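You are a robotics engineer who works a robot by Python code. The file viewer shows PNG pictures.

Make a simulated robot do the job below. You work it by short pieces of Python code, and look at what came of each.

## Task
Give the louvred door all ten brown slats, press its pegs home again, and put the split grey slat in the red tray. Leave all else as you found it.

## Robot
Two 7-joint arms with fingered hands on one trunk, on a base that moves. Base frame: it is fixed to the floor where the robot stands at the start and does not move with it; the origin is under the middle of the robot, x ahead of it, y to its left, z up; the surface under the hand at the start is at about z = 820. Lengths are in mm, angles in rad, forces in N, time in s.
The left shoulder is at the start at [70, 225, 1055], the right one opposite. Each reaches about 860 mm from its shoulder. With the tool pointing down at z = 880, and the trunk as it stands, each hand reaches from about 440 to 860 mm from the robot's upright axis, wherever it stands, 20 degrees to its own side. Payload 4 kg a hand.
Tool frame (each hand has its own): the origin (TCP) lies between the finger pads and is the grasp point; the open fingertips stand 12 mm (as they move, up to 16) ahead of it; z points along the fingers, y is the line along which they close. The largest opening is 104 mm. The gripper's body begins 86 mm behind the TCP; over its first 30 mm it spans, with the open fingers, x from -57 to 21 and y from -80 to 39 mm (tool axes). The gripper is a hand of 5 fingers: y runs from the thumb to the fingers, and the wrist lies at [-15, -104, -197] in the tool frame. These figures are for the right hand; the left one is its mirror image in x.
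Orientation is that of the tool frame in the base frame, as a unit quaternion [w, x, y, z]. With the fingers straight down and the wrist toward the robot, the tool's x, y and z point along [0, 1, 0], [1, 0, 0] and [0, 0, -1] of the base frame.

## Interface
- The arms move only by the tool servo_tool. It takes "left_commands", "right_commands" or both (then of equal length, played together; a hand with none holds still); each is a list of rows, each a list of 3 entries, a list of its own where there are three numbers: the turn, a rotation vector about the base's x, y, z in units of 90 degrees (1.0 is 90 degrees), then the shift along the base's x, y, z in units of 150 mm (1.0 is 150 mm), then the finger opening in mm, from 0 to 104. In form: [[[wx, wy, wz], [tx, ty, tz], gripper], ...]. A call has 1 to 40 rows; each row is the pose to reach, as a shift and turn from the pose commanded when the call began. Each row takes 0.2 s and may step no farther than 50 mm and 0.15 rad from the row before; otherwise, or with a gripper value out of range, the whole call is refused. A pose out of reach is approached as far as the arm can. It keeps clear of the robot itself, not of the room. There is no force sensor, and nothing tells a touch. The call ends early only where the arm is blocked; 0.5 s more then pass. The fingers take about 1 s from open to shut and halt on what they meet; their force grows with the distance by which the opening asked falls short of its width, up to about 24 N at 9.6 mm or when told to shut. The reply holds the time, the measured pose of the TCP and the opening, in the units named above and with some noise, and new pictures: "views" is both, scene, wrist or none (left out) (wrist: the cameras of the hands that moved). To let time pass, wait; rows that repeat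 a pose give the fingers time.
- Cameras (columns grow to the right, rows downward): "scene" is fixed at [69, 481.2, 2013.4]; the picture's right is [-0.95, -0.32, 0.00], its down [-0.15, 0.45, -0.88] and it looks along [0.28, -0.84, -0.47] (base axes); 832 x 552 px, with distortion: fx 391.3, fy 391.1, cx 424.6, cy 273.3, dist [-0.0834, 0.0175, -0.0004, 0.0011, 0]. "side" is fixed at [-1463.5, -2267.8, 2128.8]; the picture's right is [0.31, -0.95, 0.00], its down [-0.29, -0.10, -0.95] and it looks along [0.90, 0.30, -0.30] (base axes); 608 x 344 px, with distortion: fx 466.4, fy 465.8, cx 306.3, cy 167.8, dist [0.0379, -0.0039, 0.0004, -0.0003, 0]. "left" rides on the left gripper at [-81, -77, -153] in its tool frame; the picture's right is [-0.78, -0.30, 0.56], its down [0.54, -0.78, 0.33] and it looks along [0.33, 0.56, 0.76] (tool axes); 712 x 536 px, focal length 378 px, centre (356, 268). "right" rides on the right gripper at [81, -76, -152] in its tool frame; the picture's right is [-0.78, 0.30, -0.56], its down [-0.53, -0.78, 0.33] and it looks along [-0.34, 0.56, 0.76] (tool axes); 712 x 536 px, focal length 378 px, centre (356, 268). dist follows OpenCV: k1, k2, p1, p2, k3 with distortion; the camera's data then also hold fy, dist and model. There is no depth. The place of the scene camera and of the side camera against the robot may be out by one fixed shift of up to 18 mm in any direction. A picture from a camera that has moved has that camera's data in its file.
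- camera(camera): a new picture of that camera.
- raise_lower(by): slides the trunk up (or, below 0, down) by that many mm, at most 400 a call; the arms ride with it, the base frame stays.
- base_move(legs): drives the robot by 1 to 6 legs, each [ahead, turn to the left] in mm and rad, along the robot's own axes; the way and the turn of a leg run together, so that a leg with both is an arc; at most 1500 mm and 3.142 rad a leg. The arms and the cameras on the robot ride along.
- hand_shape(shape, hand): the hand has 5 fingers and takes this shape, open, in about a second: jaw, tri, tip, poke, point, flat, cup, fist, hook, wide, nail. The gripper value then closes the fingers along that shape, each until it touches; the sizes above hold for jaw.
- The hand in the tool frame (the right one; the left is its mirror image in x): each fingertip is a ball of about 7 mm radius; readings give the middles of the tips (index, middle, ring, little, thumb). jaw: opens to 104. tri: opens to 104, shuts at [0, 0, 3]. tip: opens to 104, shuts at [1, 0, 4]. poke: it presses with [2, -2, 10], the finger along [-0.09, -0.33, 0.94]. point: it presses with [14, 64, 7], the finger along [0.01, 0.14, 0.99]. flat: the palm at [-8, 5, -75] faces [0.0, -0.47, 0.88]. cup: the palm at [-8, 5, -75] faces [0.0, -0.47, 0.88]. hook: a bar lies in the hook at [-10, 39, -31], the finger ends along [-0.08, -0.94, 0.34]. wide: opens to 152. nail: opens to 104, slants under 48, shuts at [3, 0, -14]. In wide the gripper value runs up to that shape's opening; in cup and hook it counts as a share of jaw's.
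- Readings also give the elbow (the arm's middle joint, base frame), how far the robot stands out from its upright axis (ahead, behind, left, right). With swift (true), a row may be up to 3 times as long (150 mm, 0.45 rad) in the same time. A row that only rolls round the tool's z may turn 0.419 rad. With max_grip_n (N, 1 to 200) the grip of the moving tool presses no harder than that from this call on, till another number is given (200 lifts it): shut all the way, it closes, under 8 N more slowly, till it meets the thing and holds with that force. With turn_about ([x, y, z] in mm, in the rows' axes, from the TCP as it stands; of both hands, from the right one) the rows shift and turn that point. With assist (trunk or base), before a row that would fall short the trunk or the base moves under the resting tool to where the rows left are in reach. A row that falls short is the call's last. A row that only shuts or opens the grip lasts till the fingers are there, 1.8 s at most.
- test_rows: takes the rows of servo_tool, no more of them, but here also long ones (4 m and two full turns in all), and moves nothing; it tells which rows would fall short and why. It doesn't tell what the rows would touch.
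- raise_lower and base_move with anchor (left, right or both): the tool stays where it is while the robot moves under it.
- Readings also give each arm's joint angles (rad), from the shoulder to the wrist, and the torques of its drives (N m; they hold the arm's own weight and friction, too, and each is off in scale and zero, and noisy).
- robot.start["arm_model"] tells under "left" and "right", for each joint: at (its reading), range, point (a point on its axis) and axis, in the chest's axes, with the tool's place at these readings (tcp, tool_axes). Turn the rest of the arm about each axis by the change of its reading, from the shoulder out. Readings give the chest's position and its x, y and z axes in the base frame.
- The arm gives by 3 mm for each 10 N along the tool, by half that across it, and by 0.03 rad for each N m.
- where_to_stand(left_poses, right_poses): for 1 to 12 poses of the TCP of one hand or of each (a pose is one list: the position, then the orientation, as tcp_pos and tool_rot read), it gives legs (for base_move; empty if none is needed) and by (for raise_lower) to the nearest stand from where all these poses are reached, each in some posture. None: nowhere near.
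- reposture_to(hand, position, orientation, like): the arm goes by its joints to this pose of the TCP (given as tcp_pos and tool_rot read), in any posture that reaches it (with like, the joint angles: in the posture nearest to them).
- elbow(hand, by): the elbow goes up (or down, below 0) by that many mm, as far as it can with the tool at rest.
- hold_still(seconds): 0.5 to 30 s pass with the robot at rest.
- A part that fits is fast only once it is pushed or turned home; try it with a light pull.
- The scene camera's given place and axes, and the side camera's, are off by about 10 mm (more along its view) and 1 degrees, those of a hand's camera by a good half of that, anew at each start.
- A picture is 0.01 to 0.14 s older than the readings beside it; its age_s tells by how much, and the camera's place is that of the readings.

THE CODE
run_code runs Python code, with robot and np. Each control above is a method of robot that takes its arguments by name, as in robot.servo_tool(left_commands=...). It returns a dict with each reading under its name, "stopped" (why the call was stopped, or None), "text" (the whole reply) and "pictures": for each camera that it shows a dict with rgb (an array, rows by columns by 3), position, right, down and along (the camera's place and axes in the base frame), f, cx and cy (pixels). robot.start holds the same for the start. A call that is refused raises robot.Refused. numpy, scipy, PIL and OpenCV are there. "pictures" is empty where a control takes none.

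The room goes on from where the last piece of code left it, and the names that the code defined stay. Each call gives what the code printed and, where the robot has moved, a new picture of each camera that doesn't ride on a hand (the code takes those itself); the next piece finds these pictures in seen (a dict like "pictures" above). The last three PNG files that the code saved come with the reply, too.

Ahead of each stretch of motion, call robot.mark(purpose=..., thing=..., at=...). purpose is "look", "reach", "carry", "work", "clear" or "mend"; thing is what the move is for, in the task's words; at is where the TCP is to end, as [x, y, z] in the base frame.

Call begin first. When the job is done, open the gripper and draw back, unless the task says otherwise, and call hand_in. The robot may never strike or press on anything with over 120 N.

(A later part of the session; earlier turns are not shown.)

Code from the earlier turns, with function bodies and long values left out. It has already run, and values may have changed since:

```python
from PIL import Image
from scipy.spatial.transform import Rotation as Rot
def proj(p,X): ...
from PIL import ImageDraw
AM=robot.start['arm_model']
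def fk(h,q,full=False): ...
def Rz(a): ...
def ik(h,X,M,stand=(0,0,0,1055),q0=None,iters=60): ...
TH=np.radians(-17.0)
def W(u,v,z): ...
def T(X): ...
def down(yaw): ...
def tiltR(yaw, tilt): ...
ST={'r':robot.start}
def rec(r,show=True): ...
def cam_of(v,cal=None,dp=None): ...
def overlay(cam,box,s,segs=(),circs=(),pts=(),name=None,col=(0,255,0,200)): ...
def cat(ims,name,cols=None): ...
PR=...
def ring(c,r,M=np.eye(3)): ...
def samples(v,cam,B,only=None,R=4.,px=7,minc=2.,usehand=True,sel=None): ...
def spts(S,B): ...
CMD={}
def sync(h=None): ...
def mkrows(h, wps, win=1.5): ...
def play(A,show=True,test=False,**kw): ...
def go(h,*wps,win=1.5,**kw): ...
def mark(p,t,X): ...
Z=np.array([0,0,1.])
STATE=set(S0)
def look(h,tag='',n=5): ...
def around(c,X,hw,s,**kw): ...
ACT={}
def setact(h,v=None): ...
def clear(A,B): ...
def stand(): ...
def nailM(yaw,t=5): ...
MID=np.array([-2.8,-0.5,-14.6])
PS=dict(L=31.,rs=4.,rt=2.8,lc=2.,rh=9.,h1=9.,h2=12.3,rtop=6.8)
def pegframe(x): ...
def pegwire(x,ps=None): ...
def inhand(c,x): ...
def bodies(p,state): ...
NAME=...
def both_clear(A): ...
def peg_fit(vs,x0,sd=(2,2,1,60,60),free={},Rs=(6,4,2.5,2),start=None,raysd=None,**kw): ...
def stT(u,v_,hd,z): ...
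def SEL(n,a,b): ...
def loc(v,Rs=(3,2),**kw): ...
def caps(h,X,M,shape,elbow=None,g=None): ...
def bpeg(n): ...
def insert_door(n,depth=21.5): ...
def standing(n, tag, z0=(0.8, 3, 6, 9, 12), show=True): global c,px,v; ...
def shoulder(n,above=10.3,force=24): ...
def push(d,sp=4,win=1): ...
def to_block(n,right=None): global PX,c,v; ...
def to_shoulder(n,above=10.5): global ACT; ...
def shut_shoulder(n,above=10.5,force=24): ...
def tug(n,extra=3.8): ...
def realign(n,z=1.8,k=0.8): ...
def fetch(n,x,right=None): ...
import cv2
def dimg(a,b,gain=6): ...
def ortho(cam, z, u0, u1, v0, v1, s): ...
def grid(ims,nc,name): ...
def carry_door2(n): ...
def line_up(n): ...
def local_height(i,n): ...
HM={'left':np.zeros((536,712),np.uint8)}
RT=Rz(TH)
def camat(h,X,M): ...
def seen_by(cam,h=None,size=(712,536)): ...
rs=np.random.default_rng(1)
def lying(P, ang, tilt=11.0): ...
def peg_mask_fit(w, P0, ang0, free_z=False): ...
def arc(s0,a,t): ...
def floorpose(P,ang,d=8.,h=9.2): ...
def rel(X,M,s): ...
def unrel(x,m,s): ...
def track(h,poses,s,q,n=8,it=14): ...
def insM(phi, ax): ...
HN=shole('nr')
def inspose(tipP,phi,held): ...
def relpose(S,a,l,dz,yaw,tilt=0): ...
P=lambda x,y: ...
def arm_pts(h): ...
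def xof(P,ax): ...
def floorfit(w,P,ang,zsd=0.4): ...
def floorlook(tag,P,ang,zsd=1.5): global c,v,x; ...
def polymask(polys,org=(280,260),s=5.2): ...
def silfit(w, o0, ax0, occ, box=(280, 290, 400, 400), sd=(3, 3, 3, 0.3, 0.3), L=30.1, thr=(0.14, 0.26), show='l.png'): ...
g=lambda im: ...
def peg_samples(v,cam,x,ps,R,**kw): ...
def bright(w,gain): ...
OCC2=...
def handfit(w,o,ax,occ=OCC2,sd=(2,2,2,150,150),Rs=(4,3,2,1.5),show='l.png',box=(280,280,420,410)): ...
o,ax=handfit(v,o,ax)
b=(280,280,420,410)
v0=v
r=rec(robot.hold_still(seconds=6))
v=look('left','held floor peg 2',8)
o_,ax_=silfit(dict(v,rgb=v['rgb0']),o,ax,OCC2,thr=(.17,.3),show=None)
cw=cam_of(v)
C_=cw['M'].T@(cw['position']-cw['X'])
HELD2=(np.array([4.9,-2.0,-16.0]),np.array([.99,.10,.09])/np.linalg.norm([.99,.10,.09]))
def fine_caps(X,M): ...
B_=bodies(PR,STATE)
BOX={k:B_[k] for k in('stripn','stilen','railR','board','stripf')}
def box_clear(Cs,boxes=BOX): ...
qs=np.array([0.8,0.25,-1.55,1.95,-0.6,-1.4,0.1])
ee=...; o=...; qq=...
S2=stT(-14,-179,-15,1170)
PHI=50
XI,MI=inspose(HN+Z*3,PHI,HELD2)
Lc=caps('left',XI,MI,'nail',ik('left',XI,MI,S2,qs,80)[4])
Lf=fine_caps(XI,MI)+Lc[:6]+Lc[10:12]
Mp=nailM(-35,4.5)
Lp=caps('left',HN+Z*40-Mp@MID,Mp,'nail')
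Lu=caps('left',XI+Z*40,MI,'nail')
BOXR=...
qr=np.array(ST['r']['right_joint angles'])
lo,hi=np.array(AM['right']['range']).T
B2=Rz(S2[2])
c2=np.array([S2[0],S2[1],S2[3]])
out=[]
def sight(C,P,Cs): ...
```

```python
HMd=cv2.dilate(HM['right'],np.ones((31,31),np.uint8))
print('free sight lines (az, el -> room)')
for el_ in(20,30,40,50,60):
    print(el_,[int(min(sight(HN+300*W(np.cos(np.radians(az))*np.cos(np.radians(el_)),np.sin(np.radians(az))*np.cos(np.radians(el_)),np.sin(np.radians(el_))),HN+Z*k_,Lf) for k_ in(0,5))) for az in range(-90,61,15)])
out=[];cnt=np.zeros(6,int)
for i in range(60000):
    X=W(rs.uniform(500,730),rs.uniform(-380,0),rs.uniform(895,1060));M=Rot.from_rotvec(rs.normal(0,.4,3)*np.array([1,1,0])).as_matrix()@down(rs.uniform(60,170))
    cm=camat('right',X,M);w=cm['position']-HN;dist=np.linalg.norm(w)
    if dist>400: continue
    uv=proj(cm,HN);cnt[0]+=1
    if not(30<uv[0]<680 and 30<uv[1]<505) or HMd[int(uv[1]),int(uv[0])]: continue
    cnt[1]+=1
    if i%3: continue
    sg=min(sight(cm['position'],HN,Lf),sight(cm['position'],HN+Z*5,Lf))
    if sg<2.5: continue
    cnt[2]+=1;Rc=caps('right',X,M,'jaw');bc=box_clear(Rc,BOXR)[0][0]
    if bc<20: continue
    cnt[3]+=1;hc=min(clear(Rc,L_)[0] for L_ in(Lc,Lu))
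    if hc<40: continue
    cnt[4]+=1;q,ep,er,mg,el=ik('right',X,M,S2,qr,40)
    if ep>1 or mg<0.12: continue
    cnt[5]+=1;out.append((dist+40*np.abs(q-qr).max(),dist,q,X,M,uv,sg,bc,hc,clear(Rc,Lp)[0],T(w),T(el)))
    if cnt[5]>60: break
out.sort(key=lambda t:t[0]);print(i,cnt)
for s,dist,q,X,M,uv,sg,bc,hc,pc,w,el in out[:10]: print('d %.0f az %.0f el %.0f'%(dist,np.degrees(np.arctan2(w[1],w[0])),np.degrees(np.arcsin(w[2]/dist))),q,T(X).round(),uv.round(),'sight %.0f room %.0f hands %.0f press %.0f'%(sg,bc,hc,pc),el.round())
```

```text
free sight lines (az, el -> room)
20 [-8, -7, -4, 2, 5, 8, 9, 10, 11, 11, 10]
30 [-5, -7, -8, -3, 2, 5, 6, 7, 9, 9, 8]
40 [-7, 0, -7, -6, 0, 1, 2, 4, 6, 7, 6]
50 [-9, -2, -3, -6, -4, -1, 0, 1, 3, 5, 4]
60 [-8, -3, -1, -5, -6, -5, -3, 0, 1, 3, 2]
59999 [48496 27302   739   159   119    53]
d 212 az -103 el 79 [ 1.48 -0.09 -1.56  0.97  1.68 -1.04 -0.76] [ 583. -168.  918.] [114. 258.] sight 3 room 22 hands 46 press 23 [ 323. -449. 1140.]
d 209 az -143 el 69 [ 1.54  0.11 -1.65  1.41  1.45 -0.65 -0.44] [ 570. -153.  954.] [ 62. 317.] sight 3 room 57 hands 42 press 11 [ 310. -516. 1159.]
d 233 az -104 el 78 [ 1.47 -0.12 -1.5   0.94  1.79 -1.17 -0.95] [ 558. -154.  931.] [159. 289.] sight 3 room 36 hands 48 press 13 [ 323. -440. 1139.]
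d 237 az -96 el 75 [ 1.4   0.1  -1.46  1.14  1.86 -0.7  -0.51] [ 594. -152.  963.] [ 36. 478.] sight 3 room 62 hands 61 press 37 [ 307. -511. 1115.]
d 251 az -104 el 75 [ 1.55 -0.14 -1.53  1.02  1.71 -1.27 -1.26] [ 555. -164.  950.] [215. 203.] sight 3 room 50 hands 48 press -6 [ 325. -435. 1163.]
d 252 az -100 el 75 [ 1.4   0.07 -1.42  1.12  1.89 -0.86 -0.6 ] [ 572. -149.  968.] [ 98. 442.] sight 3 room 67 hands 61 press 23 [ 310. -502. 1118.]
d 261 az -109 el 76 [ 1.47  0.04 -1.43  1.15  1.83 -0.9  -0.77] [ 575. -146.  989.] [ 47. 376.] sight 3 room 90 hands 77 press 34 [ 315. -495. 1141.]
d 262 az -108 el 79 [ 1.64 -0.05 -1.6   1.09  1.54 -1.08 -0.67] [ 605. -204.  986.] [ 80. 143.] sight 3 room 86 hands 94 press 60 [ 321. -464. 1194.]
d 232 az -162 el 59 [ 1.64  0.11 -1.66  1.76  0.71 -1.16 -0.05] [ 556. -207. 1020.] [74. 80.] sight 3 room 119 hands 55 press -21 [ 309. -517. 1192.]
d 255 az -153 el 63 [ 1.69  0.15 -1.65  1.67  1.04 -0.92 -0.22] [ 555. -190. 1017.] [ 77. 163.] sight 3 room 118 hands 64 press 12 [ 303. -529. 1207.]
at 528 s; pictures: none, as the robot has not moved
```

```python
def curled(X,M):
    C=[((12,35,-68),(12,24,-35),10),((12,24,-35),(11,2,-34),9.5),((11,2,-34),(8.5,-2.5,-57),8),((29,33,-68),(28,20,-38),10),((28,20,-38),(27,-2,-42),9),((45,28,-72),(42,14,-45),10),((42,14,-45),(39,-5,-50),9),((36,18,-78),(32,-70,-150),22)]
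    return [(X+M@np.array(a),X+M@np.array(b),r_) for a,b,r_ in C]
Lf=fine_caps(XI,MI)+curled(XI,MI);HD=HN+Z*(3+30+6)
for el_ in(20,30,40,50,60):
    print(el_,[int(sight(HD+300*W(np.cos(np.radians(az))*np.cos(np.radians(el_)),np.sin(np.radians(az))*np.cos(np.radians(el_)),np.sin(np.radians(el_))),HD+14*W(np.cos(np.radians(az))*np.cos(np.radians(el_)),np.sin(np.radians(az))*np.cos(np.radians(el_)),np.sin(np.radians(el_))),Lf)) for az in range(-105,16,15)])
out=[]
for S_ in[(-14,-179,-15,1170),(40,-190,-10,1170)]:
  S2_=stT(*S_);out=[];cnt=np.zeros(6,int)
  for i in range(30000):
    X=W(rs.uniform(520,730),rs.uniform(-400,-80),rs.uniform(900,1020));M=Rot.from_rotvec(rs.normal(0,.25,3)*np.array([1,1,0])).as_matrix()@tiltR(rs.uniform(70,140),15)
    cm=camat('right',X,M);w=cm['position']-HD;dist=np.linalg.norm(w)
    if dist>380 or np.degrees(np.arctan2(w[1],w[0]))<-75: continue
    uv=proj(cm,HD);cnt[0]+=1
    if not(50<uv[0]<660 and 50<uv[1]<490) or HMd[int(uv[1]),int(uv[0])]: continue
    cnt[1]+=1
    if i%4: continue
    sg=sight(cm['position'],HD+14*w/dist,Lf)
    if sg<6: continue
    cnt[2]+=1;Rc=caps('right',X,M,'jaw');bc=box_clear(Rc,BOXR)[0][0]
    if bc<20: continue
    cnt[3]+=1;hc=min(clear(Rc,L_)[0] for L_ in(Lc,Lu))
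    if hc<45: continue
    cnt[4]+=1;q,ep,er,mg,el=ik('right',X,M,S2_,qr,40)
    if ep>1 or mg<0.15: continue
    cnt[5]+=1;out.append((dist-6*sg,dist,q,X,M,uv,sg,bc,hc,clear(Rc,Lp)[0],T(w),T(el)))
    if cnt[5]>30 or cnt[4]>250: break
  out.sort(key=lambda t:t[0]);print(S_,i,cnt);globals()['OBS%d'%S_[0] if S_[0]>0 else 'OBS0']=out
  for s,dist,q,X,M,uv,sg,bc,hc,pc,w,el in out[:6]: print('d %.0f az %.0f el %.0f'%(dist,np.degrees(np.arctan2(w[1],w[0])),np.degrees(np.arcsin(w[2]/dist))),q,T(X).round(),uv.round(),'sight %.0f room %.0f hands %.0f press %.0f'%(sg,bc,hc,pc),el.round())
print(ik('left',XI,MI,stT(40,-190,-10,1170),qs,80))
```

```text
20 [-9, -5, 0, 3, 8, 10, 11, 11, 12]
30 [-8, -9, -1, 6, 9, 12, 13, 13, 14]
40 [-7, -3, 0, 6, 10, 13, 15, 15, 15]
50 [-2, 2, 4, 8, 11, 13, 15, 17, 17]
60 [5, 7, 9, 11, 12, 14, 15, 16, 18]
(-14, -179, -15, 1170) 21416 [7883 3125  758  288  277    7]
d 233 az -167 el 78 [ 1.57 -0.04 -1.53  1.19  1.72 -0.95 -0.53] [ 550. -122.  987.] [115. 405.] sight 13 room 92 hands 67 press 9 [ 321. -468. 1172.]
d 230 az -168 el 68 [ 1.62  0.07 -1.6   1.44  1.58 -0.77 -0.4 ] [ 531. -120.  997.] [120. 413.] sight 12 room 100 hands 58 press -1 [ 314. -501. 1185.]
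d 245 az -167 el 74 [ 1.63 -0.08 -1.52  1.26  1.68 -1.03 -0.84] [ 534. -104. 1011.] [ 82. 332.] sight 12 room 114 hands 90 press 23 [ 323. -453. 1192.]
d 249 az -173 el 69 [ 1.65  0.07 -1.6   1.46  1.58 -0.76 -0.27] [ 527. -118. 1012.] [125. 439.] sight 12 room 114 hands 69 press 5 [ 312. -503. 1197.]
d 262 az -169 el 82 [ 1.53 -0.1  -1.43  1.06  1.91 -1.11 -0.56] [ 520. -104. 1000.] [187. 477.] sight 14 room 103 hands 70 press -1 [ 324. -449. 1159.]
d 275 az 166 el 79 [ 1.62 -0.12 -1.49  1.11  1.81 -1.09 -0.51] [ 528. -102. 1015.] [150. 446.] sight 14 room 120 hands 85 press 14 [ 324. -442. 1189.]
(40, -190, -10, 1170) 2616 [966 392  95  42  42  31]
d 188 az -47 el 51 [ 1.34 -0.08 -1.3   0.91  1.93 -1.27 -1.71] [ 601. -103.  938.] [108.  79.] sight 12 room 42 hands 82 press 38 [ 393. -434. 1101.]
d 217 az -51 el 68 [ 1.42  0.01 -1.4   1.    1.91 -1.18 -0.97] [ 601. -139.  950.] [ 59. 265.] sight 13 room 54 hands 92 press 57 [ 395. -463. 1125.]
d 232 az -37 el 58 [ 1.34 -0.23 -1.16  0.47  2.12 -1.51 -1.15] [ 578. -106.  963.] [ 72. 414.] sight 13 room 44 hands 89 press 42 [ 392. -387. 1104.]
d 248 az 98 el 85 [ 1.54 -0.02 -1.52  1.22  1.85 -1.12 -0.32] [537. -97. 971.] [174. 470.] sight 15 room 73 hands 67 press 9 [ 399. -454. 1160.]
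d 241 az -56 el 73 [ 1.34 -0.03 -1.22  1.02  2.1  -1.28 -1.02] [ 542.  -88. 1004.] [ 67. 475.] sight 13 room 101 hands 93 press 30 [ 392. -450. 1102.]
d 253 az -31 el 66 [ 1.53 -0.22 -1.47  0.58  1.87 -1.5  -1.12] [ 618. -175.  951.] [132. 178.] sight 14 room 52 hands 104 press 67 [ 398. -389. 1159.]
(array([ 0.19,  0.2 , -1.2 ,  1.86, -1.46, -1.61, -0.15]), np.float64(0.02033391591346243), np.float64(7.181470534332262e-05), np.float64(0.3964004431714254), array([231.15, -14.44, 850.3 ]))
at 528 s; pictures: none, as the robot has not moved
```

```python
S2=stT(55,-185,-8,1170)
def obs_cost(y,M0,verbose=False):
    X=W(*y[:3]);M=Rot.from_rotvec(y[3:]/300).as_matrix()@M0;cm=camat('right',X,M);w=cm['position']-HD;dist=np.linalg.norm(w);uv=proj(cm,HN+Z*15)
    Rc=caps('right',X,M,'jaw');bc=box_clear(Rc,BOXR)[0][0];hc=min(clear(Rc,L_)[0] for L_ in(Lc,Lu,Lp));q,ep,er,mg,el=ik('right',X,M,S2,qo,28)
    sg=sight(cm['position'],HN+Z*4,Lf);sh=sight(cm['position'],HD+14*w/dist,Lf);p=lambda t:max(t,0)
    cost=dist*.15-6*min(sg,5)+5*p(9-sh)+3*p(28-bc)+2*p(50-hc)+400*p(.2-mg)+10*ep+p(70-uv[0])+p(70-uv[1])+p(uv[1]-440)+p(uv[0]-280)
    if verbose: w=T(w);print('d %.0f az %.0f el %.0f'%(dist,np.degrees(np.arctan2(w[1],w[0])),np.degrees(np.arcsin(w[2]/dist))),q,T(X).round(),uv.round(),'tip sight %.1f head %.1f room %.0f hands %.0f mg %.2f'%(sg,sh,bc,hc,mg),T(el).round())
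    return cost,X,M
qo=OBS40[0][2];M0=OBS40[0][4];y=np.r_[T(OBS40[0][3]),0,0,0];cb=obs_cost(y,M0)[0]
for i in range(700):
    y2=y+rs.normal(0,1,6)*(16 if i<400 else 6);c2_=obs_cost(y2,M0)[0]
    if c2_<cb: y,cb=y2,c2_
cb,XO,MO=obs_cost(y,M0,True);print(ik('left',XI,MI,S2,qs,80))
mark('carry',NAME['nr'],HN+Z*20)
r=go('left',(CMD['left'][0]+Z*16,None,0,8),(CMD['left'][0]+Z*130,None,0,26),win=2)
v=look('left','up from floor',6);a_=overlay(cam_of(v),(280,280,420,410),4.5)
if r['left_finger_gap']>1:
    r=rec(robot.raise_lower(by=400))
    if not r['stopped']: r=rec(robot.raise_lower(by=float(1170-r['chest position'][2])))
    sync();v=look('left','trunk up',6);print(r['chest position'],r['left_fingertips'])
cat([a_,overlay(cam_of(v),(280,280,420,410),4.5)],'l.png')
```

```text
d 231 az -79 el 67 [ 1.46  0.21 -1.35  1.48  1.68 -1.1  -1.13] [ 590. -136. 1000.] [ 76. 161.] tip sight 1.3 head 11.0 room 104 hands 50 mg 0.61 [ 408. -511. 1138.]
(array([ 0.19,  0.16, -1.24,  1.85, -1.48, -1.61, -0.16]), np.float64(0.020129637358489407), np.float64(7.380704959503356e-05), np.float64(0.3932522246607124), array([232.89, -14.89, 848.15]))
t 530.1 left n=9 at [-198.26  326.29  136.1 ] err [ 1.16 -0.49 -1.43] rot [-2.15 -2.57  2.29] gap 2.1 q [ 0.81  0.15 -1.51  1.48  0.29 -1.93  2.27]
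t 535.6 stopped None
  left T=[-197.49  325.48  534.7 ] z=[-0.063, 0.041, -0.997] y=[-0.828, 0.555, 0.075] gap 2.3
  right T=[115.72 428.35 777.8 ] z=[-0.358, -0.1, -0.928] y=[-0.926, -0.089, 0.366] gap 80.2
t 538.2 stopped None
  left T=[-197.76  327.39  698.9 ] z=[-0.064, 0.039, -0.997] y=[-0.828, 0.555, 0.075] gap 2.3
  right T=[113.93 429.06 941.5 ] z=[-0.357, -0.103, -0.928] y=[-0.926, -0.089, 0.367] gap 80.2
[-183.6, -92.8, 1167.1] [[-3.1, 5.5, -13.4], [8.4, -2.5, -56.8], [24.5, -4.5, -64.4], [37.4, -6.3, -69.2], [-3.7, -11.5, -15.8]]
at 538 s; pictures: scene, side, l.png
```

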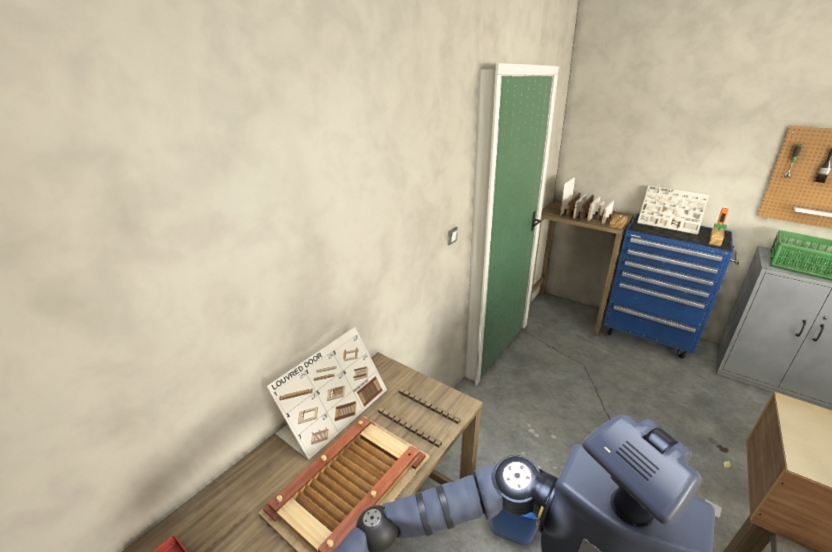

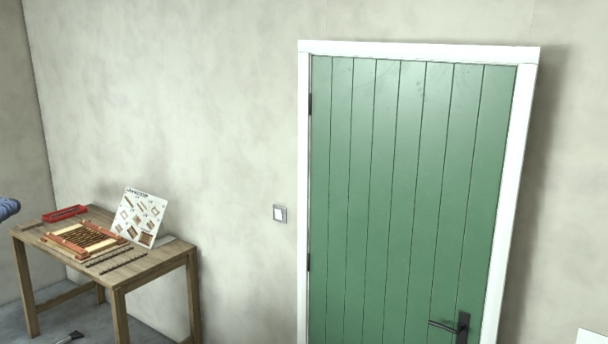

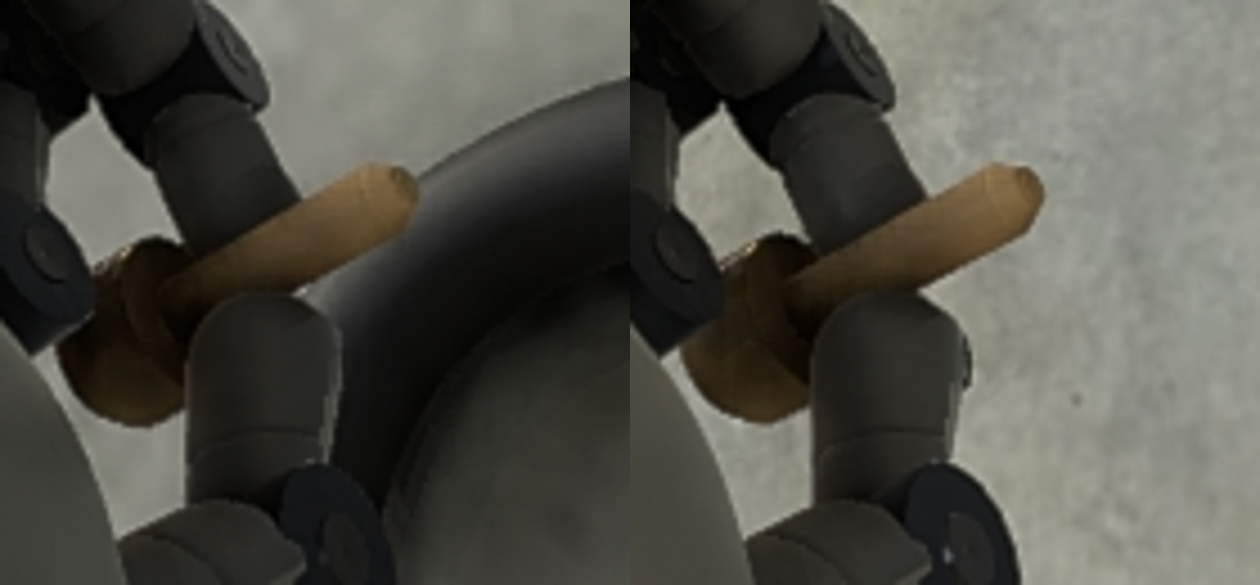

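```python
S1=stand();S2=stT(55,-185,-8,S1[3])
XH=XI+Z*60-W(25,0,0);qh=ik('left',XH,MI,S2,[0.55,0.15,-1.45,1.85,-1.05,-1.55,0.],30)[0];print(qh)
q1=np.array(ST['r']['left_joint angles']);B1=Rz(S1[2]);c1=np.array([S1[0],S1[1],S1[3]]);wps=[]
xe,me=unrel(*rel(XH,MI,S2),S1)
for t in np.linspace(0,1,7)[1:]:
    x_,m_=fk('left',q1+t*(qh-q1));X=B1@x_+c1;M=B1@m_;Xs=CMD['left'][0]+t*(xe-CMD['left'][0]);wps.append((Xs,M if t<1 else me,0,30));print(T(X).round(),T(Xs).round(),np.round(T(M@HELD2[1]*100))/100)
A={'left':mkrows('left',wps,win=2)};print(both_clear(A));r=play(A,test=True)
print(track('left',[CMD['left']]+[(w[0],w[1]) for w in wps],S1,q1,n=3))
```

```text
[ 0.14  0.11 -1.22  2.03 -1.54 -1.59 -0.38]
[-170.  318.  707.] [-201.  316.  742.] [-0.9  -0.44  0.02]
[-154.  313.  730.] [-205.  304.  785.] [-0.98 -0.11  0.19]
[-150.  308.  768.] [-209.  293.  828.] [-0.89  0.11  0.43]
[-161.  302.  821.] [-213.  281.  871.] [-0.69  0.17  0.71]
[-186.  287.  886.] [-216.  270.  914.] [-0.38  0.1   0.92]
[-220.  258.  957.] [-220.  258.  957.] [-0.  0.  1.]
161.9
21 rows: every row is in reach
left fingertips at the last pose, as now bent (base frame): [[-122.0, 305.0, 953.0], [-101.0, 265.0, 961.0], [-98.0, 256.0, 977.0], [-96.0, 250.0, 988.0], [-134.0, 292.0, 952.0]]
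(array([-0.05,  0.03, -1.07,  2.03, -1.66, -1.38, -0.37]), np.float64(0.0006955318931431975), np.float64(0.014648513447546477), np.float64(0.43127767782420995), array([-372.02,   32.98,  836.54]))
at 538 s; pictures: scene, side
```

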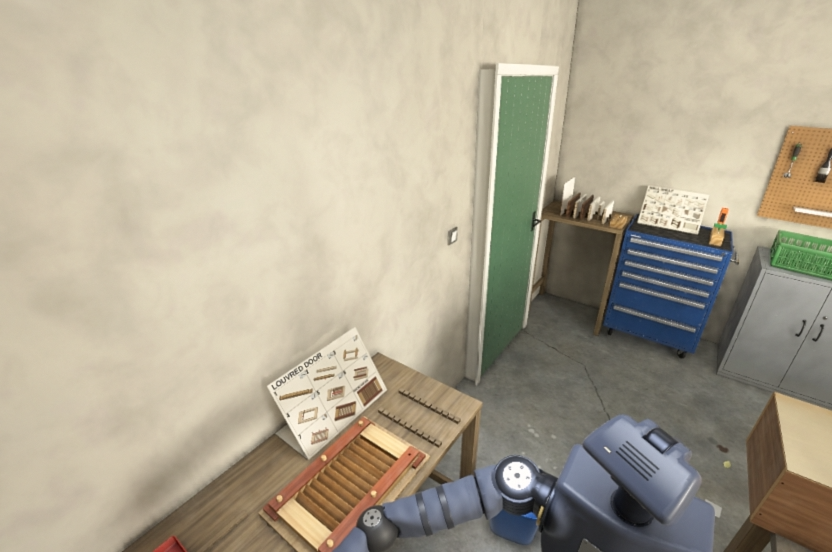

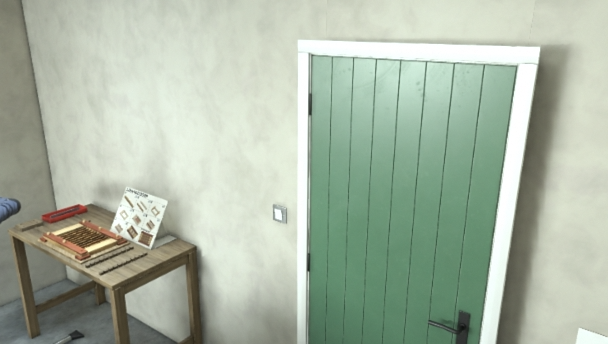

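```python
wps=[]
for t in np.linspace(0,1,7)[1:]:
    x_,m_=fk('left',q1+t*(qh-q1));X=B1@x_+c1;M=B1@m_;Xs=CMD['left'][0]+t*(xe-CMD['left'][0]);wps.append(((X+Xs)/2 if t<1 else xe,M if t<1 else me,0,30))
A={'left':mkrows('left',wps,win=2)};r=play(A,test=True)
if 'every row' in r['text']:
    r=play(A);print(r['left_fingertips'],T(r['left_elbow']),r['stands out'])
    v=look('left','upright',6);a_=overlay(cam_of(v),(280,280,420,410),4.5)
    if r['left_finger_gap']>1 and r['left_fingertips'][0][1]-r['left_fingertips'][4][1]>15.5:
        r=rec(robot.base_move(legs=[[0,-1.775],[205,0.07]]));sync();S2=stand();print(T([S2[0],S2[1],S2[3]]),np.degrees(S2[2]-TH))
        v=look('left','back at table',6);vr=look('right','back at table',6)
        cat([Image.fromarray(v['rgb']).resize((960,723),Image.BICUBIC),Image.fromarray(vr['rgb']).resize((960,723),Image.BICUBIC)],'a.png')
    cat([a_,overlay(cam_of(v),(280,280,420,410),4.5)],'l.png')
```

```text
21 rows: every row is in reach
left fingertips at the last pose, as now bent (base frame): [[-122.0, 305.0, 953.0], [-101.0, 265.0, 961.0], [-98.0, 256.0, 977.0], [-96.0, 250.0, 988.0], [-134.0, 292.0, 952.0]]
t 543.7 left n=21 at [-220.79  258.02  955.8 ] err [-0.91 -0.47 -0.84] rot [-5.17 -3.7  -2.08] gap 2.4 q [ 0.28  0.16 -1.34  2.04 -1.45 -1.75 -0.36]
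[[-3.1, 5.5, -13.4], [8.4, -2.5, -56.8], [24.5, -4.5, -64.4], [37.4, -6.3, -69.2], [-3.7, -11.5, -15.8]] [-407.61   19.16  854.8 ] [660.0, 270.0, 326.0, 515.0]
t 550.1 stopped None
  left T=[ 461.11 -156.52  957.4 ] z=[0.638, 0.765, 0.083] y=[0.759, -0.644, 0.101] gap 2.4
  right T=[ 586.21 -510.62  942.3 ] z=[-0.055, 0.367, -0.929] y=[0.031, 0.93, 0.366] gap 80.3
[  51.71 -177.02 1168.3 ] -7.637887699927744
at 550 s; pictures: scene, side, a.png, l.png
```

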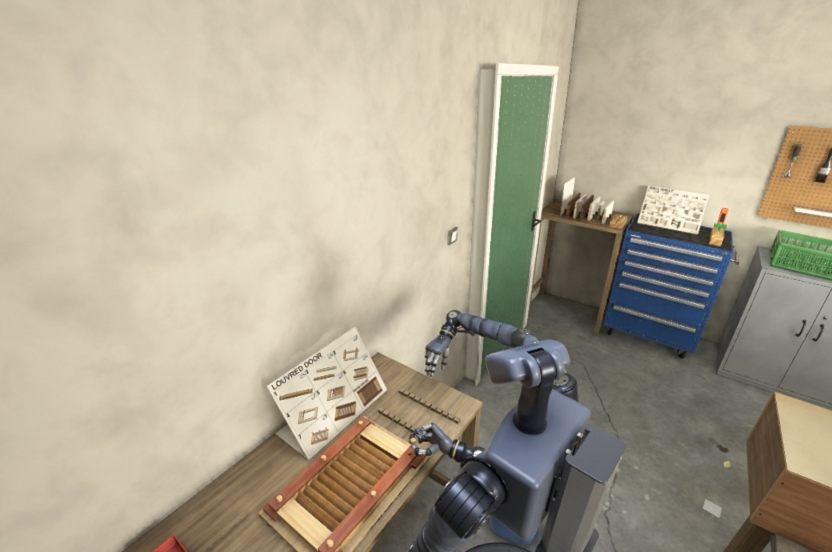

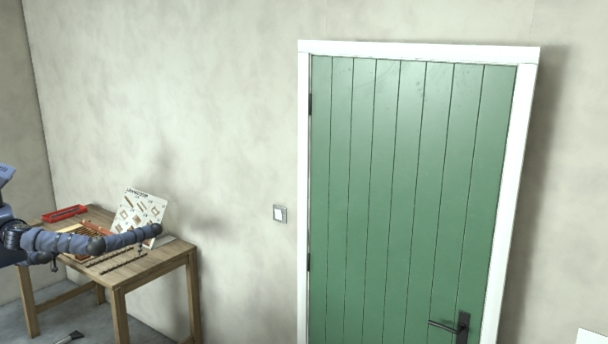

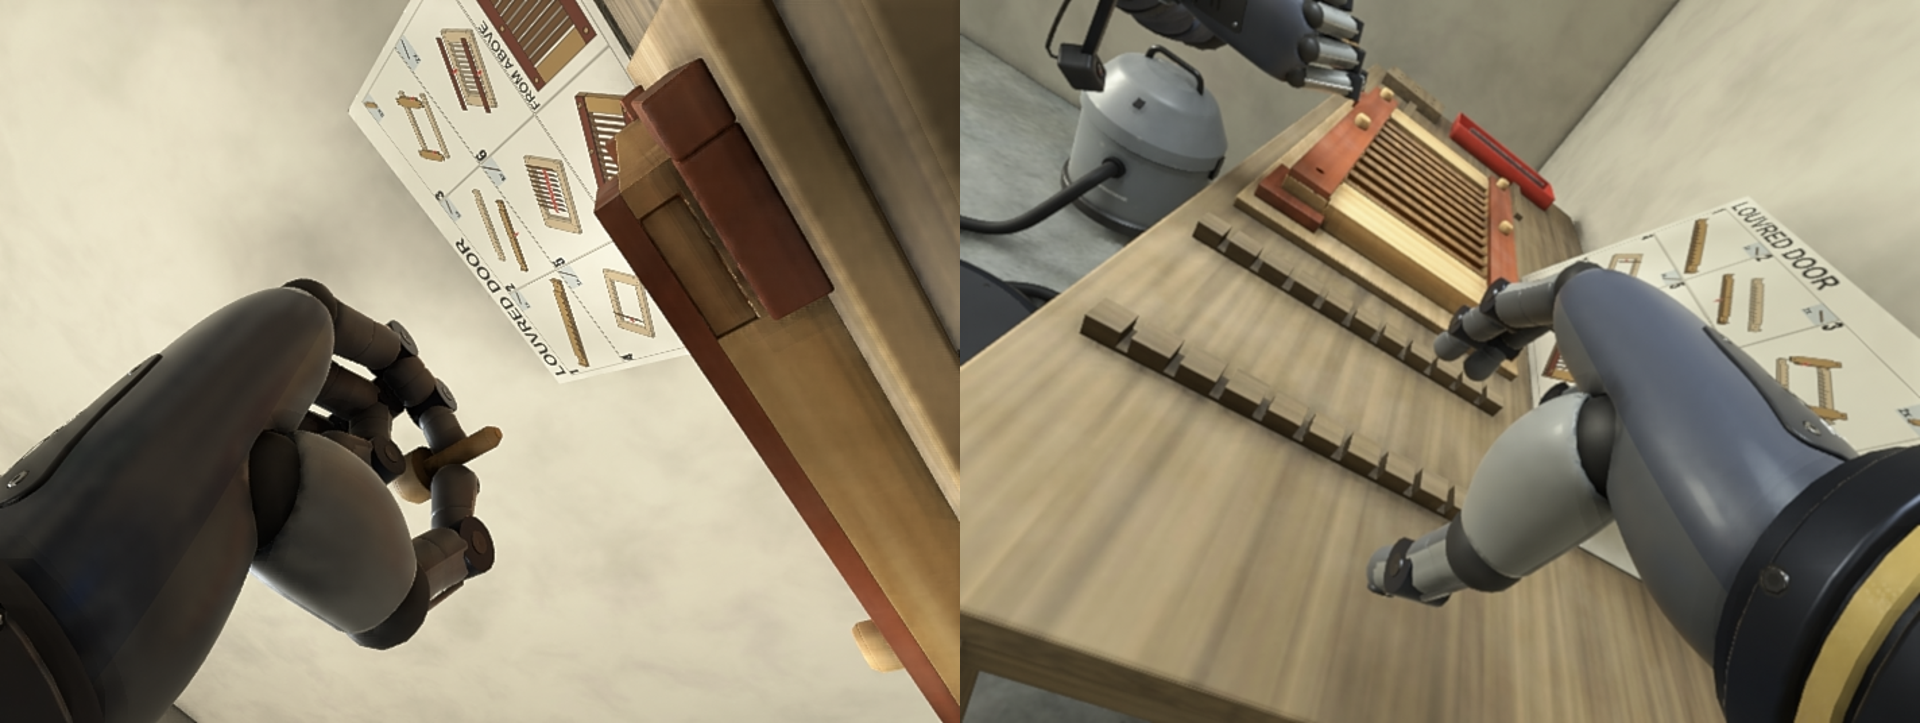

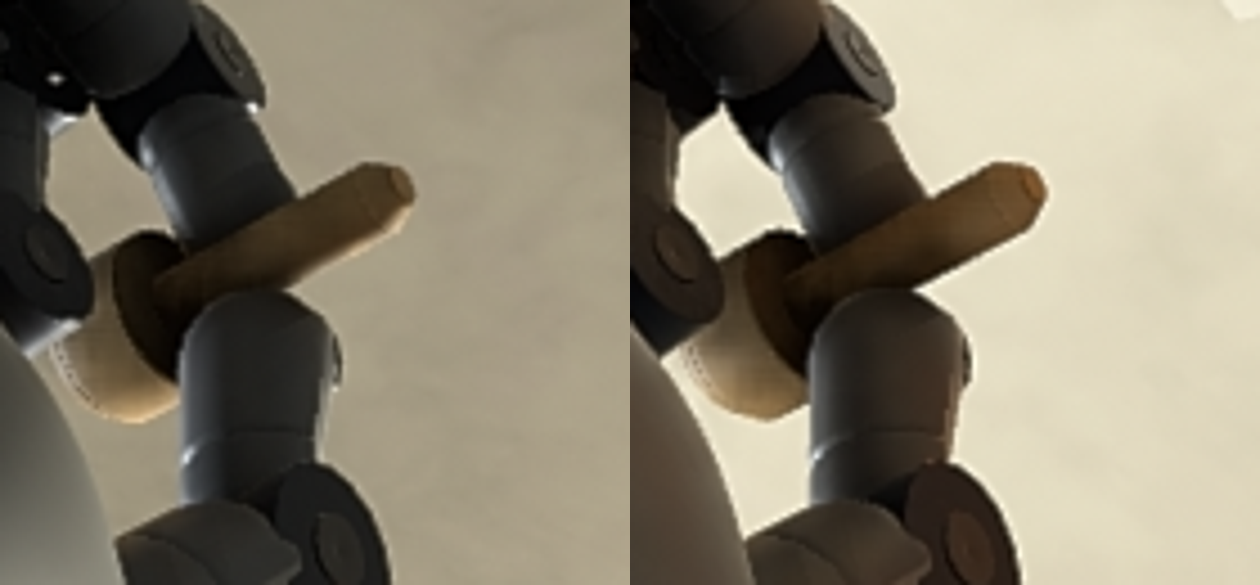

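```python
cr=loc(vr,Rs=(5,3,2))
def locL(w,gain=1.5,Rs=(5,3,2),**kw):
    bright(w,gain);w['hand']=cv2.dilate(HM['left'],np.ones((15,15),np.uint8))>0;return loc(w,Rs=Rs,**kw)
c=locL(v)
S=samples(v,c,bodies(PR,STATE),None,2,sel=SEL);im=Image.fromarray(v['rgb']).resize((1424,1072),Image.BICUBIC);d=ImageDraw.Draw(im)
for p,X in zip(S['m'],spts(S,bodies(PR,STATE))): q=proj(c,X)*2;d.ellipse([q[0]-2,q[1]-2,q[0]+2,q[1]+2],outline=(0,255,0))
im.save('a.png')
PS['L']=29.8
o,ax=handfit(v,*HELD2,Rs=(3,2,1.5))
```

```text
269 right back at table (541, 0.17) [-0.13  0.14  0.22  0.75 -0.28  0.59]

268 left back at table (254, 0.29) [ 0.65 -0.54 -0.69  0.34 -0.6  -0.2 ]
o [  5.2   -1.11 -14.95] ax [1.   0.08 0.04] | balls 9.1 under the head, shaft off their middle [-0.09  1.29 -0.21] fit 0.26 n 132 sd [0.88 0.13 0.71]
at 550 s; pictures: a.png, l.png
```

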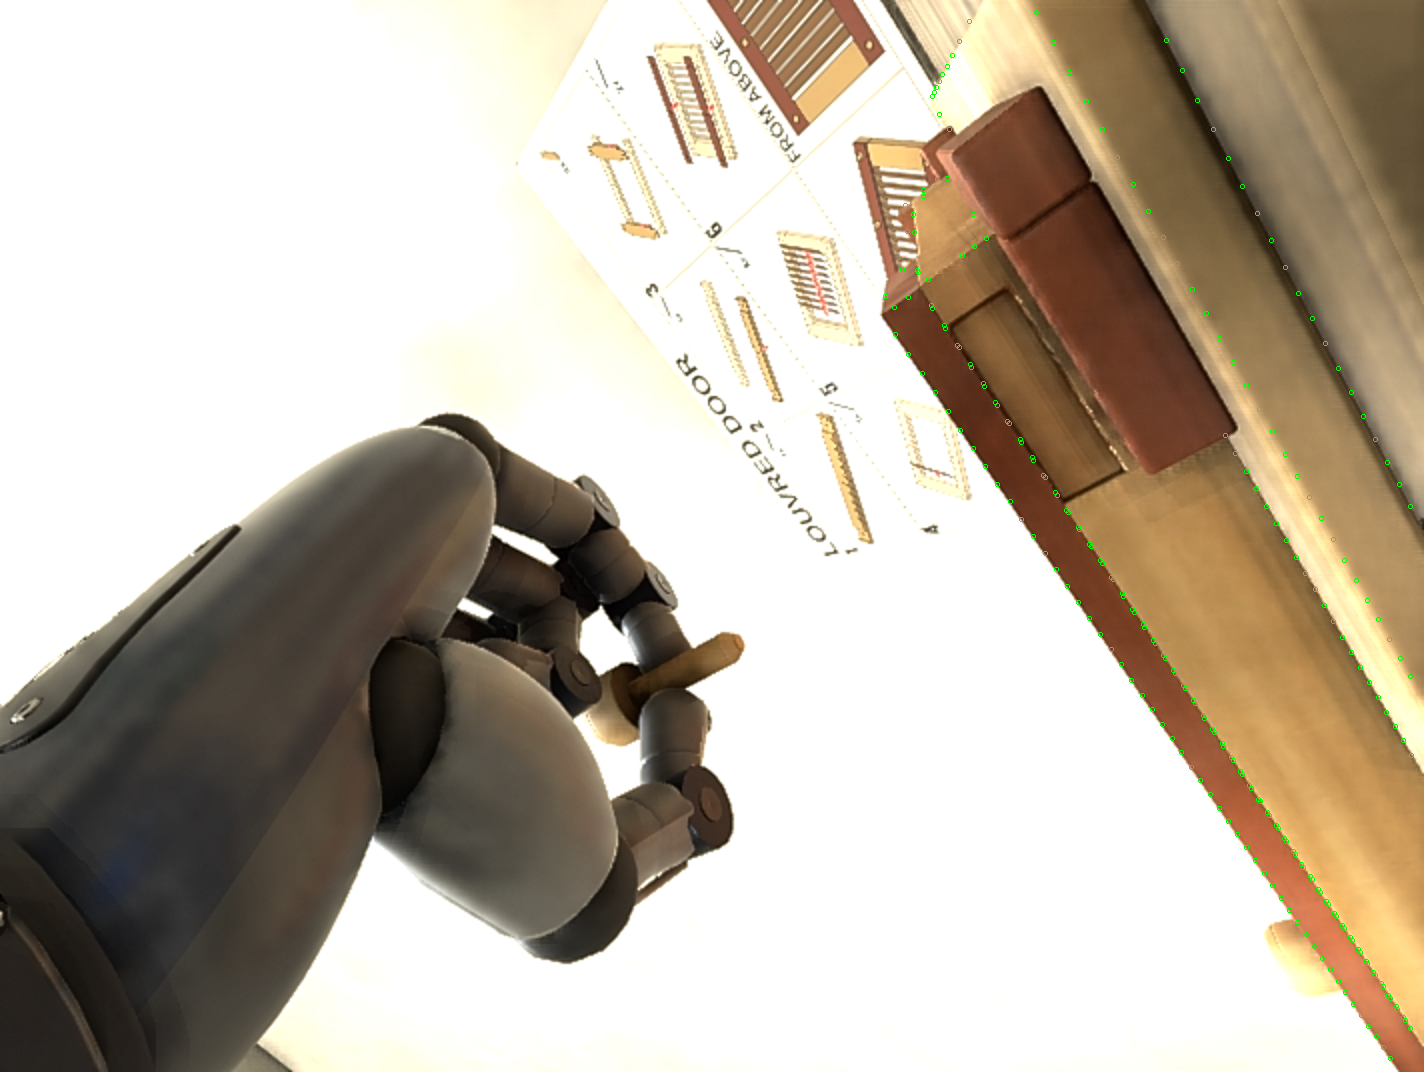

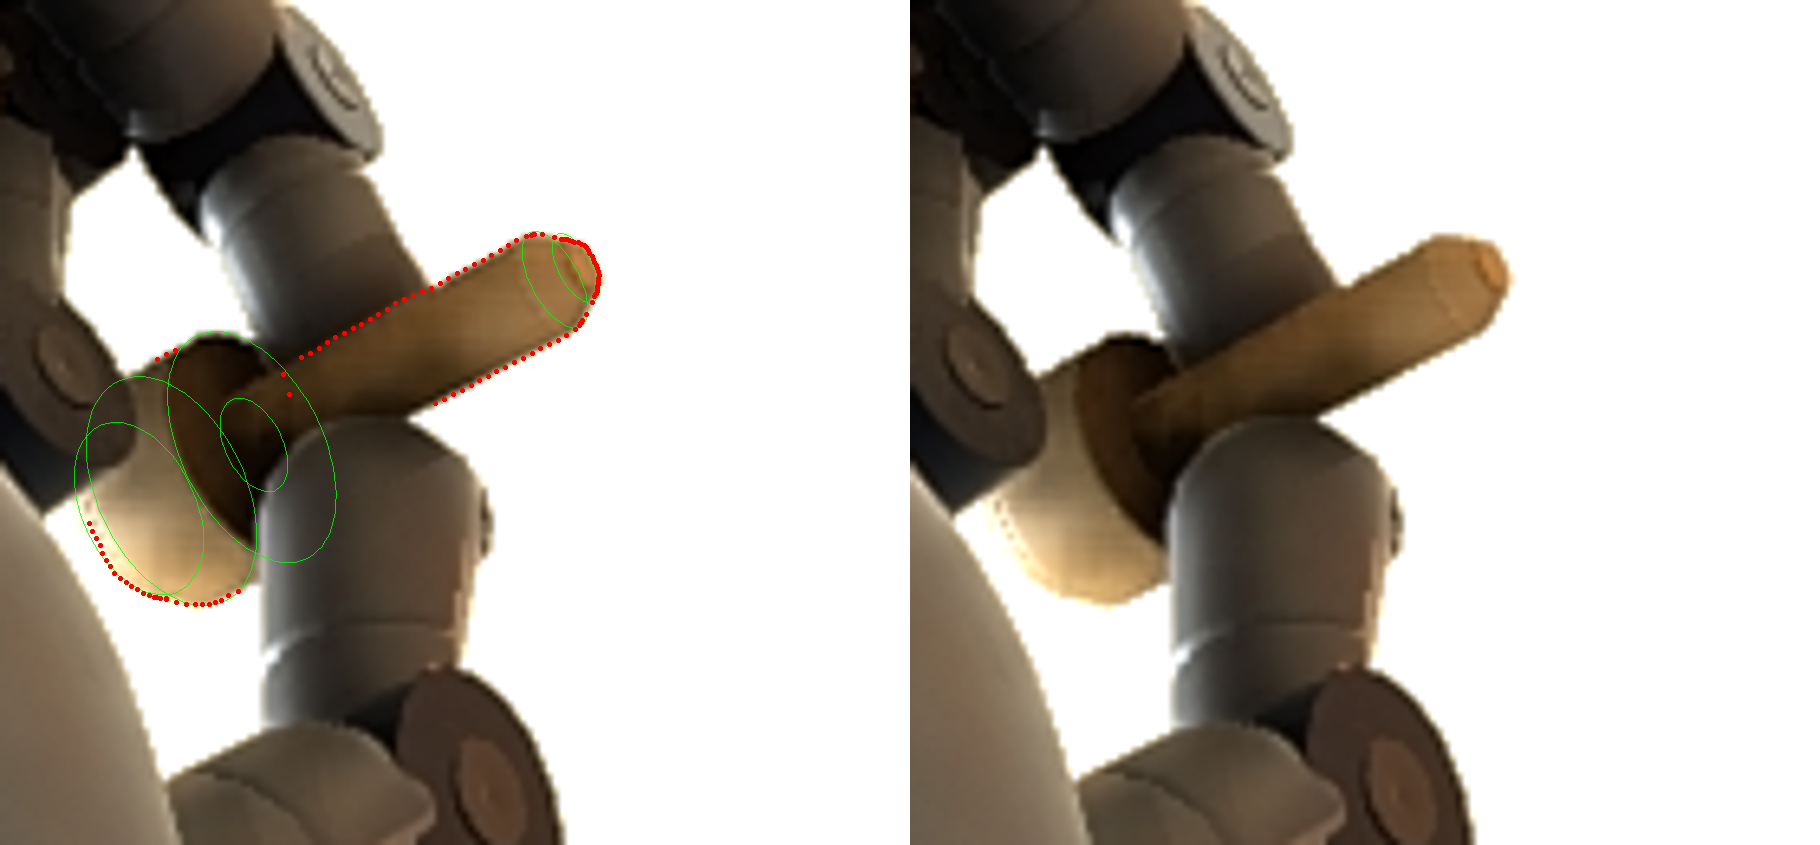

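```python
c=locL(v,1.0)
x,ps,sdv,med,SS=peg_fit([v],xof(c['X']+c['M']@o,c['M']@ax),sd=(2,2,2,150,150),Rs=(3,2,1.5),free={'rt':.7,'lc':1.});print(ps,med,inhand(c,x))
PS.update(rt=ps['rt'],lc=ps['lc'])
o,ax=handfit(v,o,ax,Rs=(3,2,1.5));HELD2=((o+HELD2[0])/2,(ax+HELD2[1])/np.linalg.norm(ax+HELD2[1]));print(HELD2)
setact('left',v);print(T(ACT['left'][0]))
XI,MI=inspose(HN+Z*14,PHI,HELD2);X0=CMD['left'][0];XR0=CMD['right'][0]
A={'left':mkrows('left',[(XI+Z*22,MI,0,10),(XI,MI,0,6)],win=2),'right':mkrows('right',[(XR0+W(15,120,55),None,40,40),(XO+W(8,-10,0),MO,30,34)],win=2)}
print(both_clear(A));r=play(A,test=True)
print(box_clear(fine_caps(XI,MI)),box_clear(fine_caps(XI-Z*25,MI)))
```

```text
268 left back at table (253, 0.27) [ 0.62 -0.54 -0.68  0.23 -0.7  -0.27]
{'L': 29.8, 'rs': 3.62, 'rt': np.float64(2.094552071678662), 'lc': np.float64(2.529799343714887), 'rh': 8.98, 'h1': 8.1, 'h2': 11.6, 'rtop': 6.8} 0.10691593237507373 (array([  4.16,  -1.93, -16.85]), array([1.  , 0.08, 0.02]))
o [  4.16  -1.93 -16.85] ax [1.   0.07 0.02] | balls 8.0 under the head, shaft off their middle [-0.    0.57 -1.88] fit 0.11 n 120 sd [0.97 0.14 0.79]
(array([  4.53,  -1.96, -16.42]), array([0.99, 0.09, 0.06]))
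[ 0.5  -0.13 -0.81]
103.8
13 rows: every row is in reach
left fingertips at the last pose, as now bent (base frame): [[408.0, -314.0, 902.0], [367.0, -330.0, 911.0], [358.0, -332.0, 927.0], [352.0, -333.0, 939.0], [397.0, -301.0, 902.0]]
right fingertips at the last pose, as now bent (base frame): [[515.0, -270.0, 988.0], [530.0, -267.0, 995.0], [528.0, -316.0, 1060.0], [535.0, -315.0, 1072.0], [539.0, -361.0, 1001.0]]
[(np.float64(22.7), 4, 'stripn'), (np.float64(24.5), 5, 'stripn'), (np.float64(24.5), 6, 'stripn')] [(np.float64(-0.0), 3, 'stripn'), (np.float64(2.2), 4, 'stripn'), (np.float64(2.8), 1, 'stripn')]
at 550 s; pictures: scene, side, l.png
```

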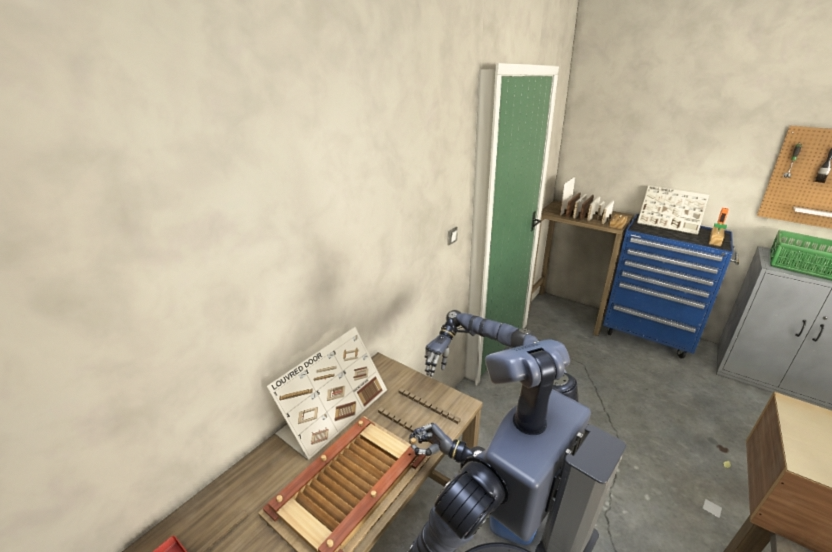

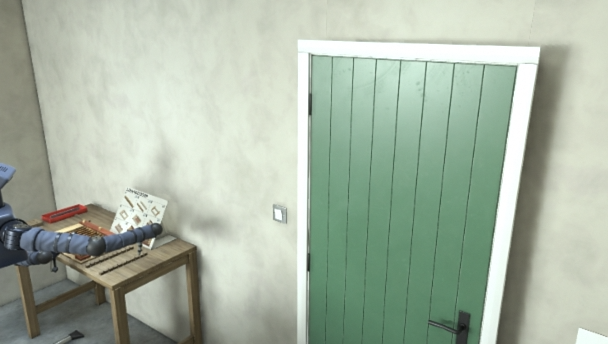

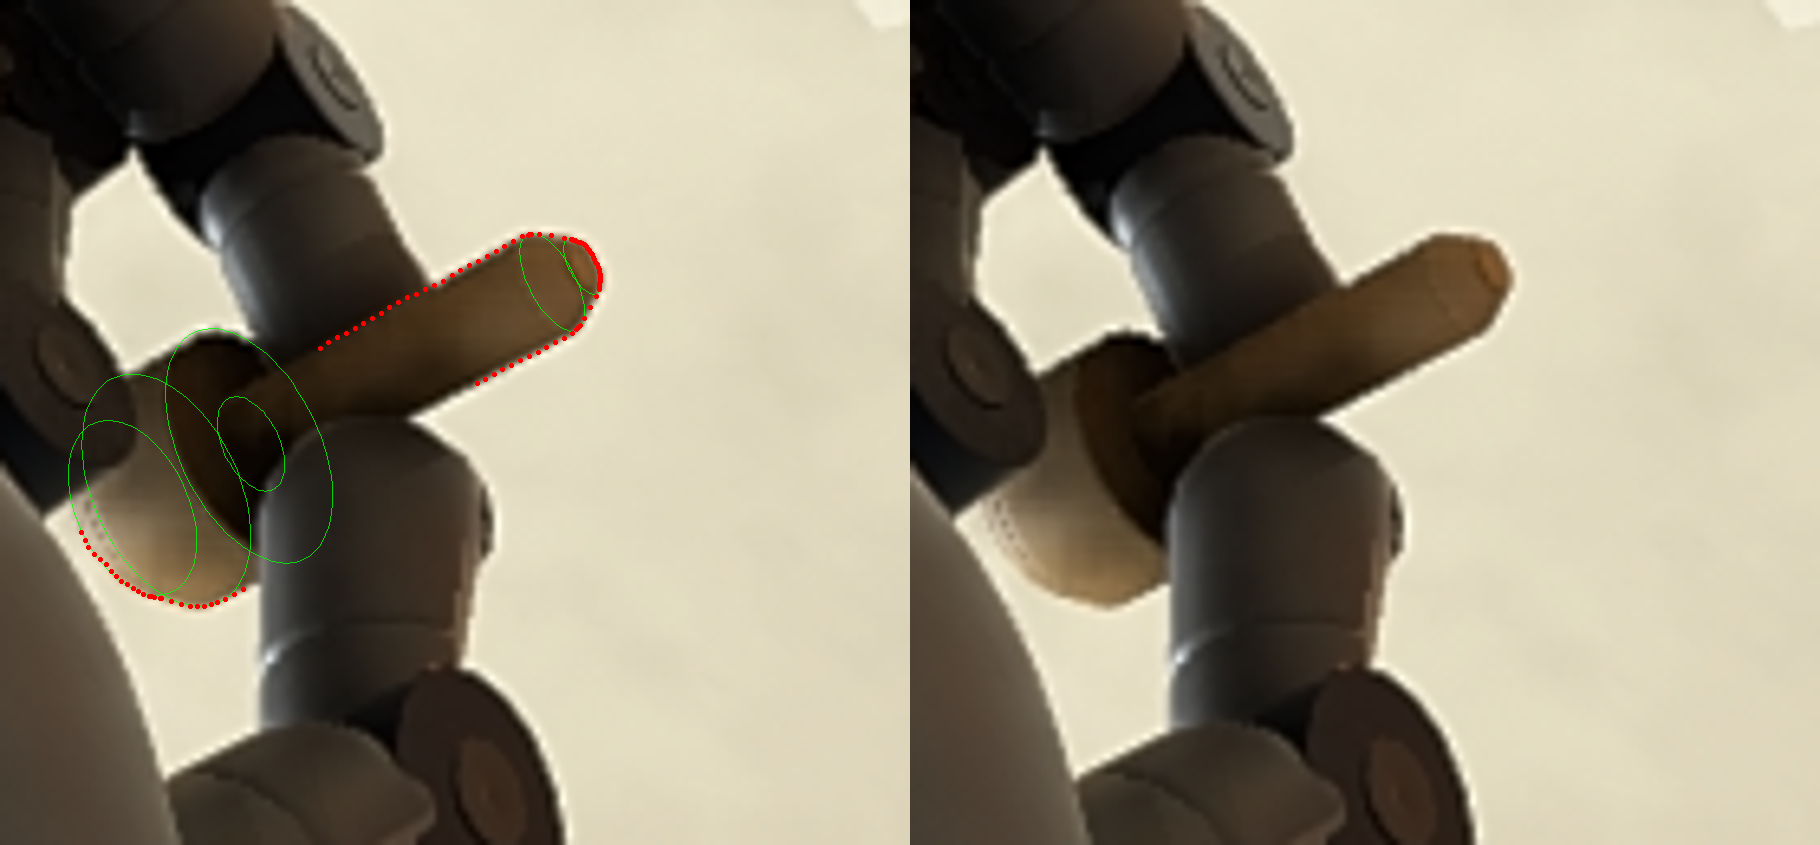

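```python
mark('carry',NAME['nr'],XI-Z*25)
r=play(A)
v=look('left','hover nr',8);vr=look('right','hover nr',8);c=locL(v,1.0,Rs=(3,2));cr=loc(vr)
o,ax=handfit(v,*HELD2,Rs=(3,2,1.5));x=xof(c['X']+c['M']@o,c['M']@ax);print('tip-hole',T(x[:3]-pegframe(x)[1][:,2]*PS['L']-HN),x[3:])
cat([Image.fromarray(v['rgb']).resize((960,723),Image.BICUBIC),Image.fromarray(vr['rgb']).resize((960,723),Image.BICUBIC)],'a.png')
cat([around(cr,HN+Z*25,55,8,segs=pegwire(x)+[ring(HN,4.4)]),around(cr,HN+Z*25,55,8)],'r.png')
```

```text
t 553.1 left n=13 at [ 487.15 -167.8   907.6 ] err [ 0.22 -0.79  0.45] rot [ 2.09  2.95 -1.99] gap 2.4 q [ 0.27  0.15 -1.3   1.87 -1.39 -1.69 -0.19]
t 553.1 right n=13 at [ 599.32 -145.12  997.9 ] err [ 1.63  0.39 -2.13] rot [-2.04 -3.8   4.86] gap 31.2 q [ 1.58  0.26 -1.53  1.46  1.86 -0.98 -1.22]

270 left hover nr (152, 0.45) [ 0.42 -0.22 -0.11  0.26  0.09  0.18]

271 right hover nr (1303, 0.21) [-0.83 -0.38 -0.58  0.59  0.75  0.25]
o [  4.13  -2.18 -17.13] ax [1.   0.07 0.03] | balls 7.9 under the head, shaft off their middle [ 0.05  0.33 -2.23] fit 0.09 n 128 sd [0.93 0.13 0.71]
tip-hole [ 0.7  -0.26 13.19] [  4.4  -26.46]
at 553 s; pictures: scene, side, l.png, a.png, r.png
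```

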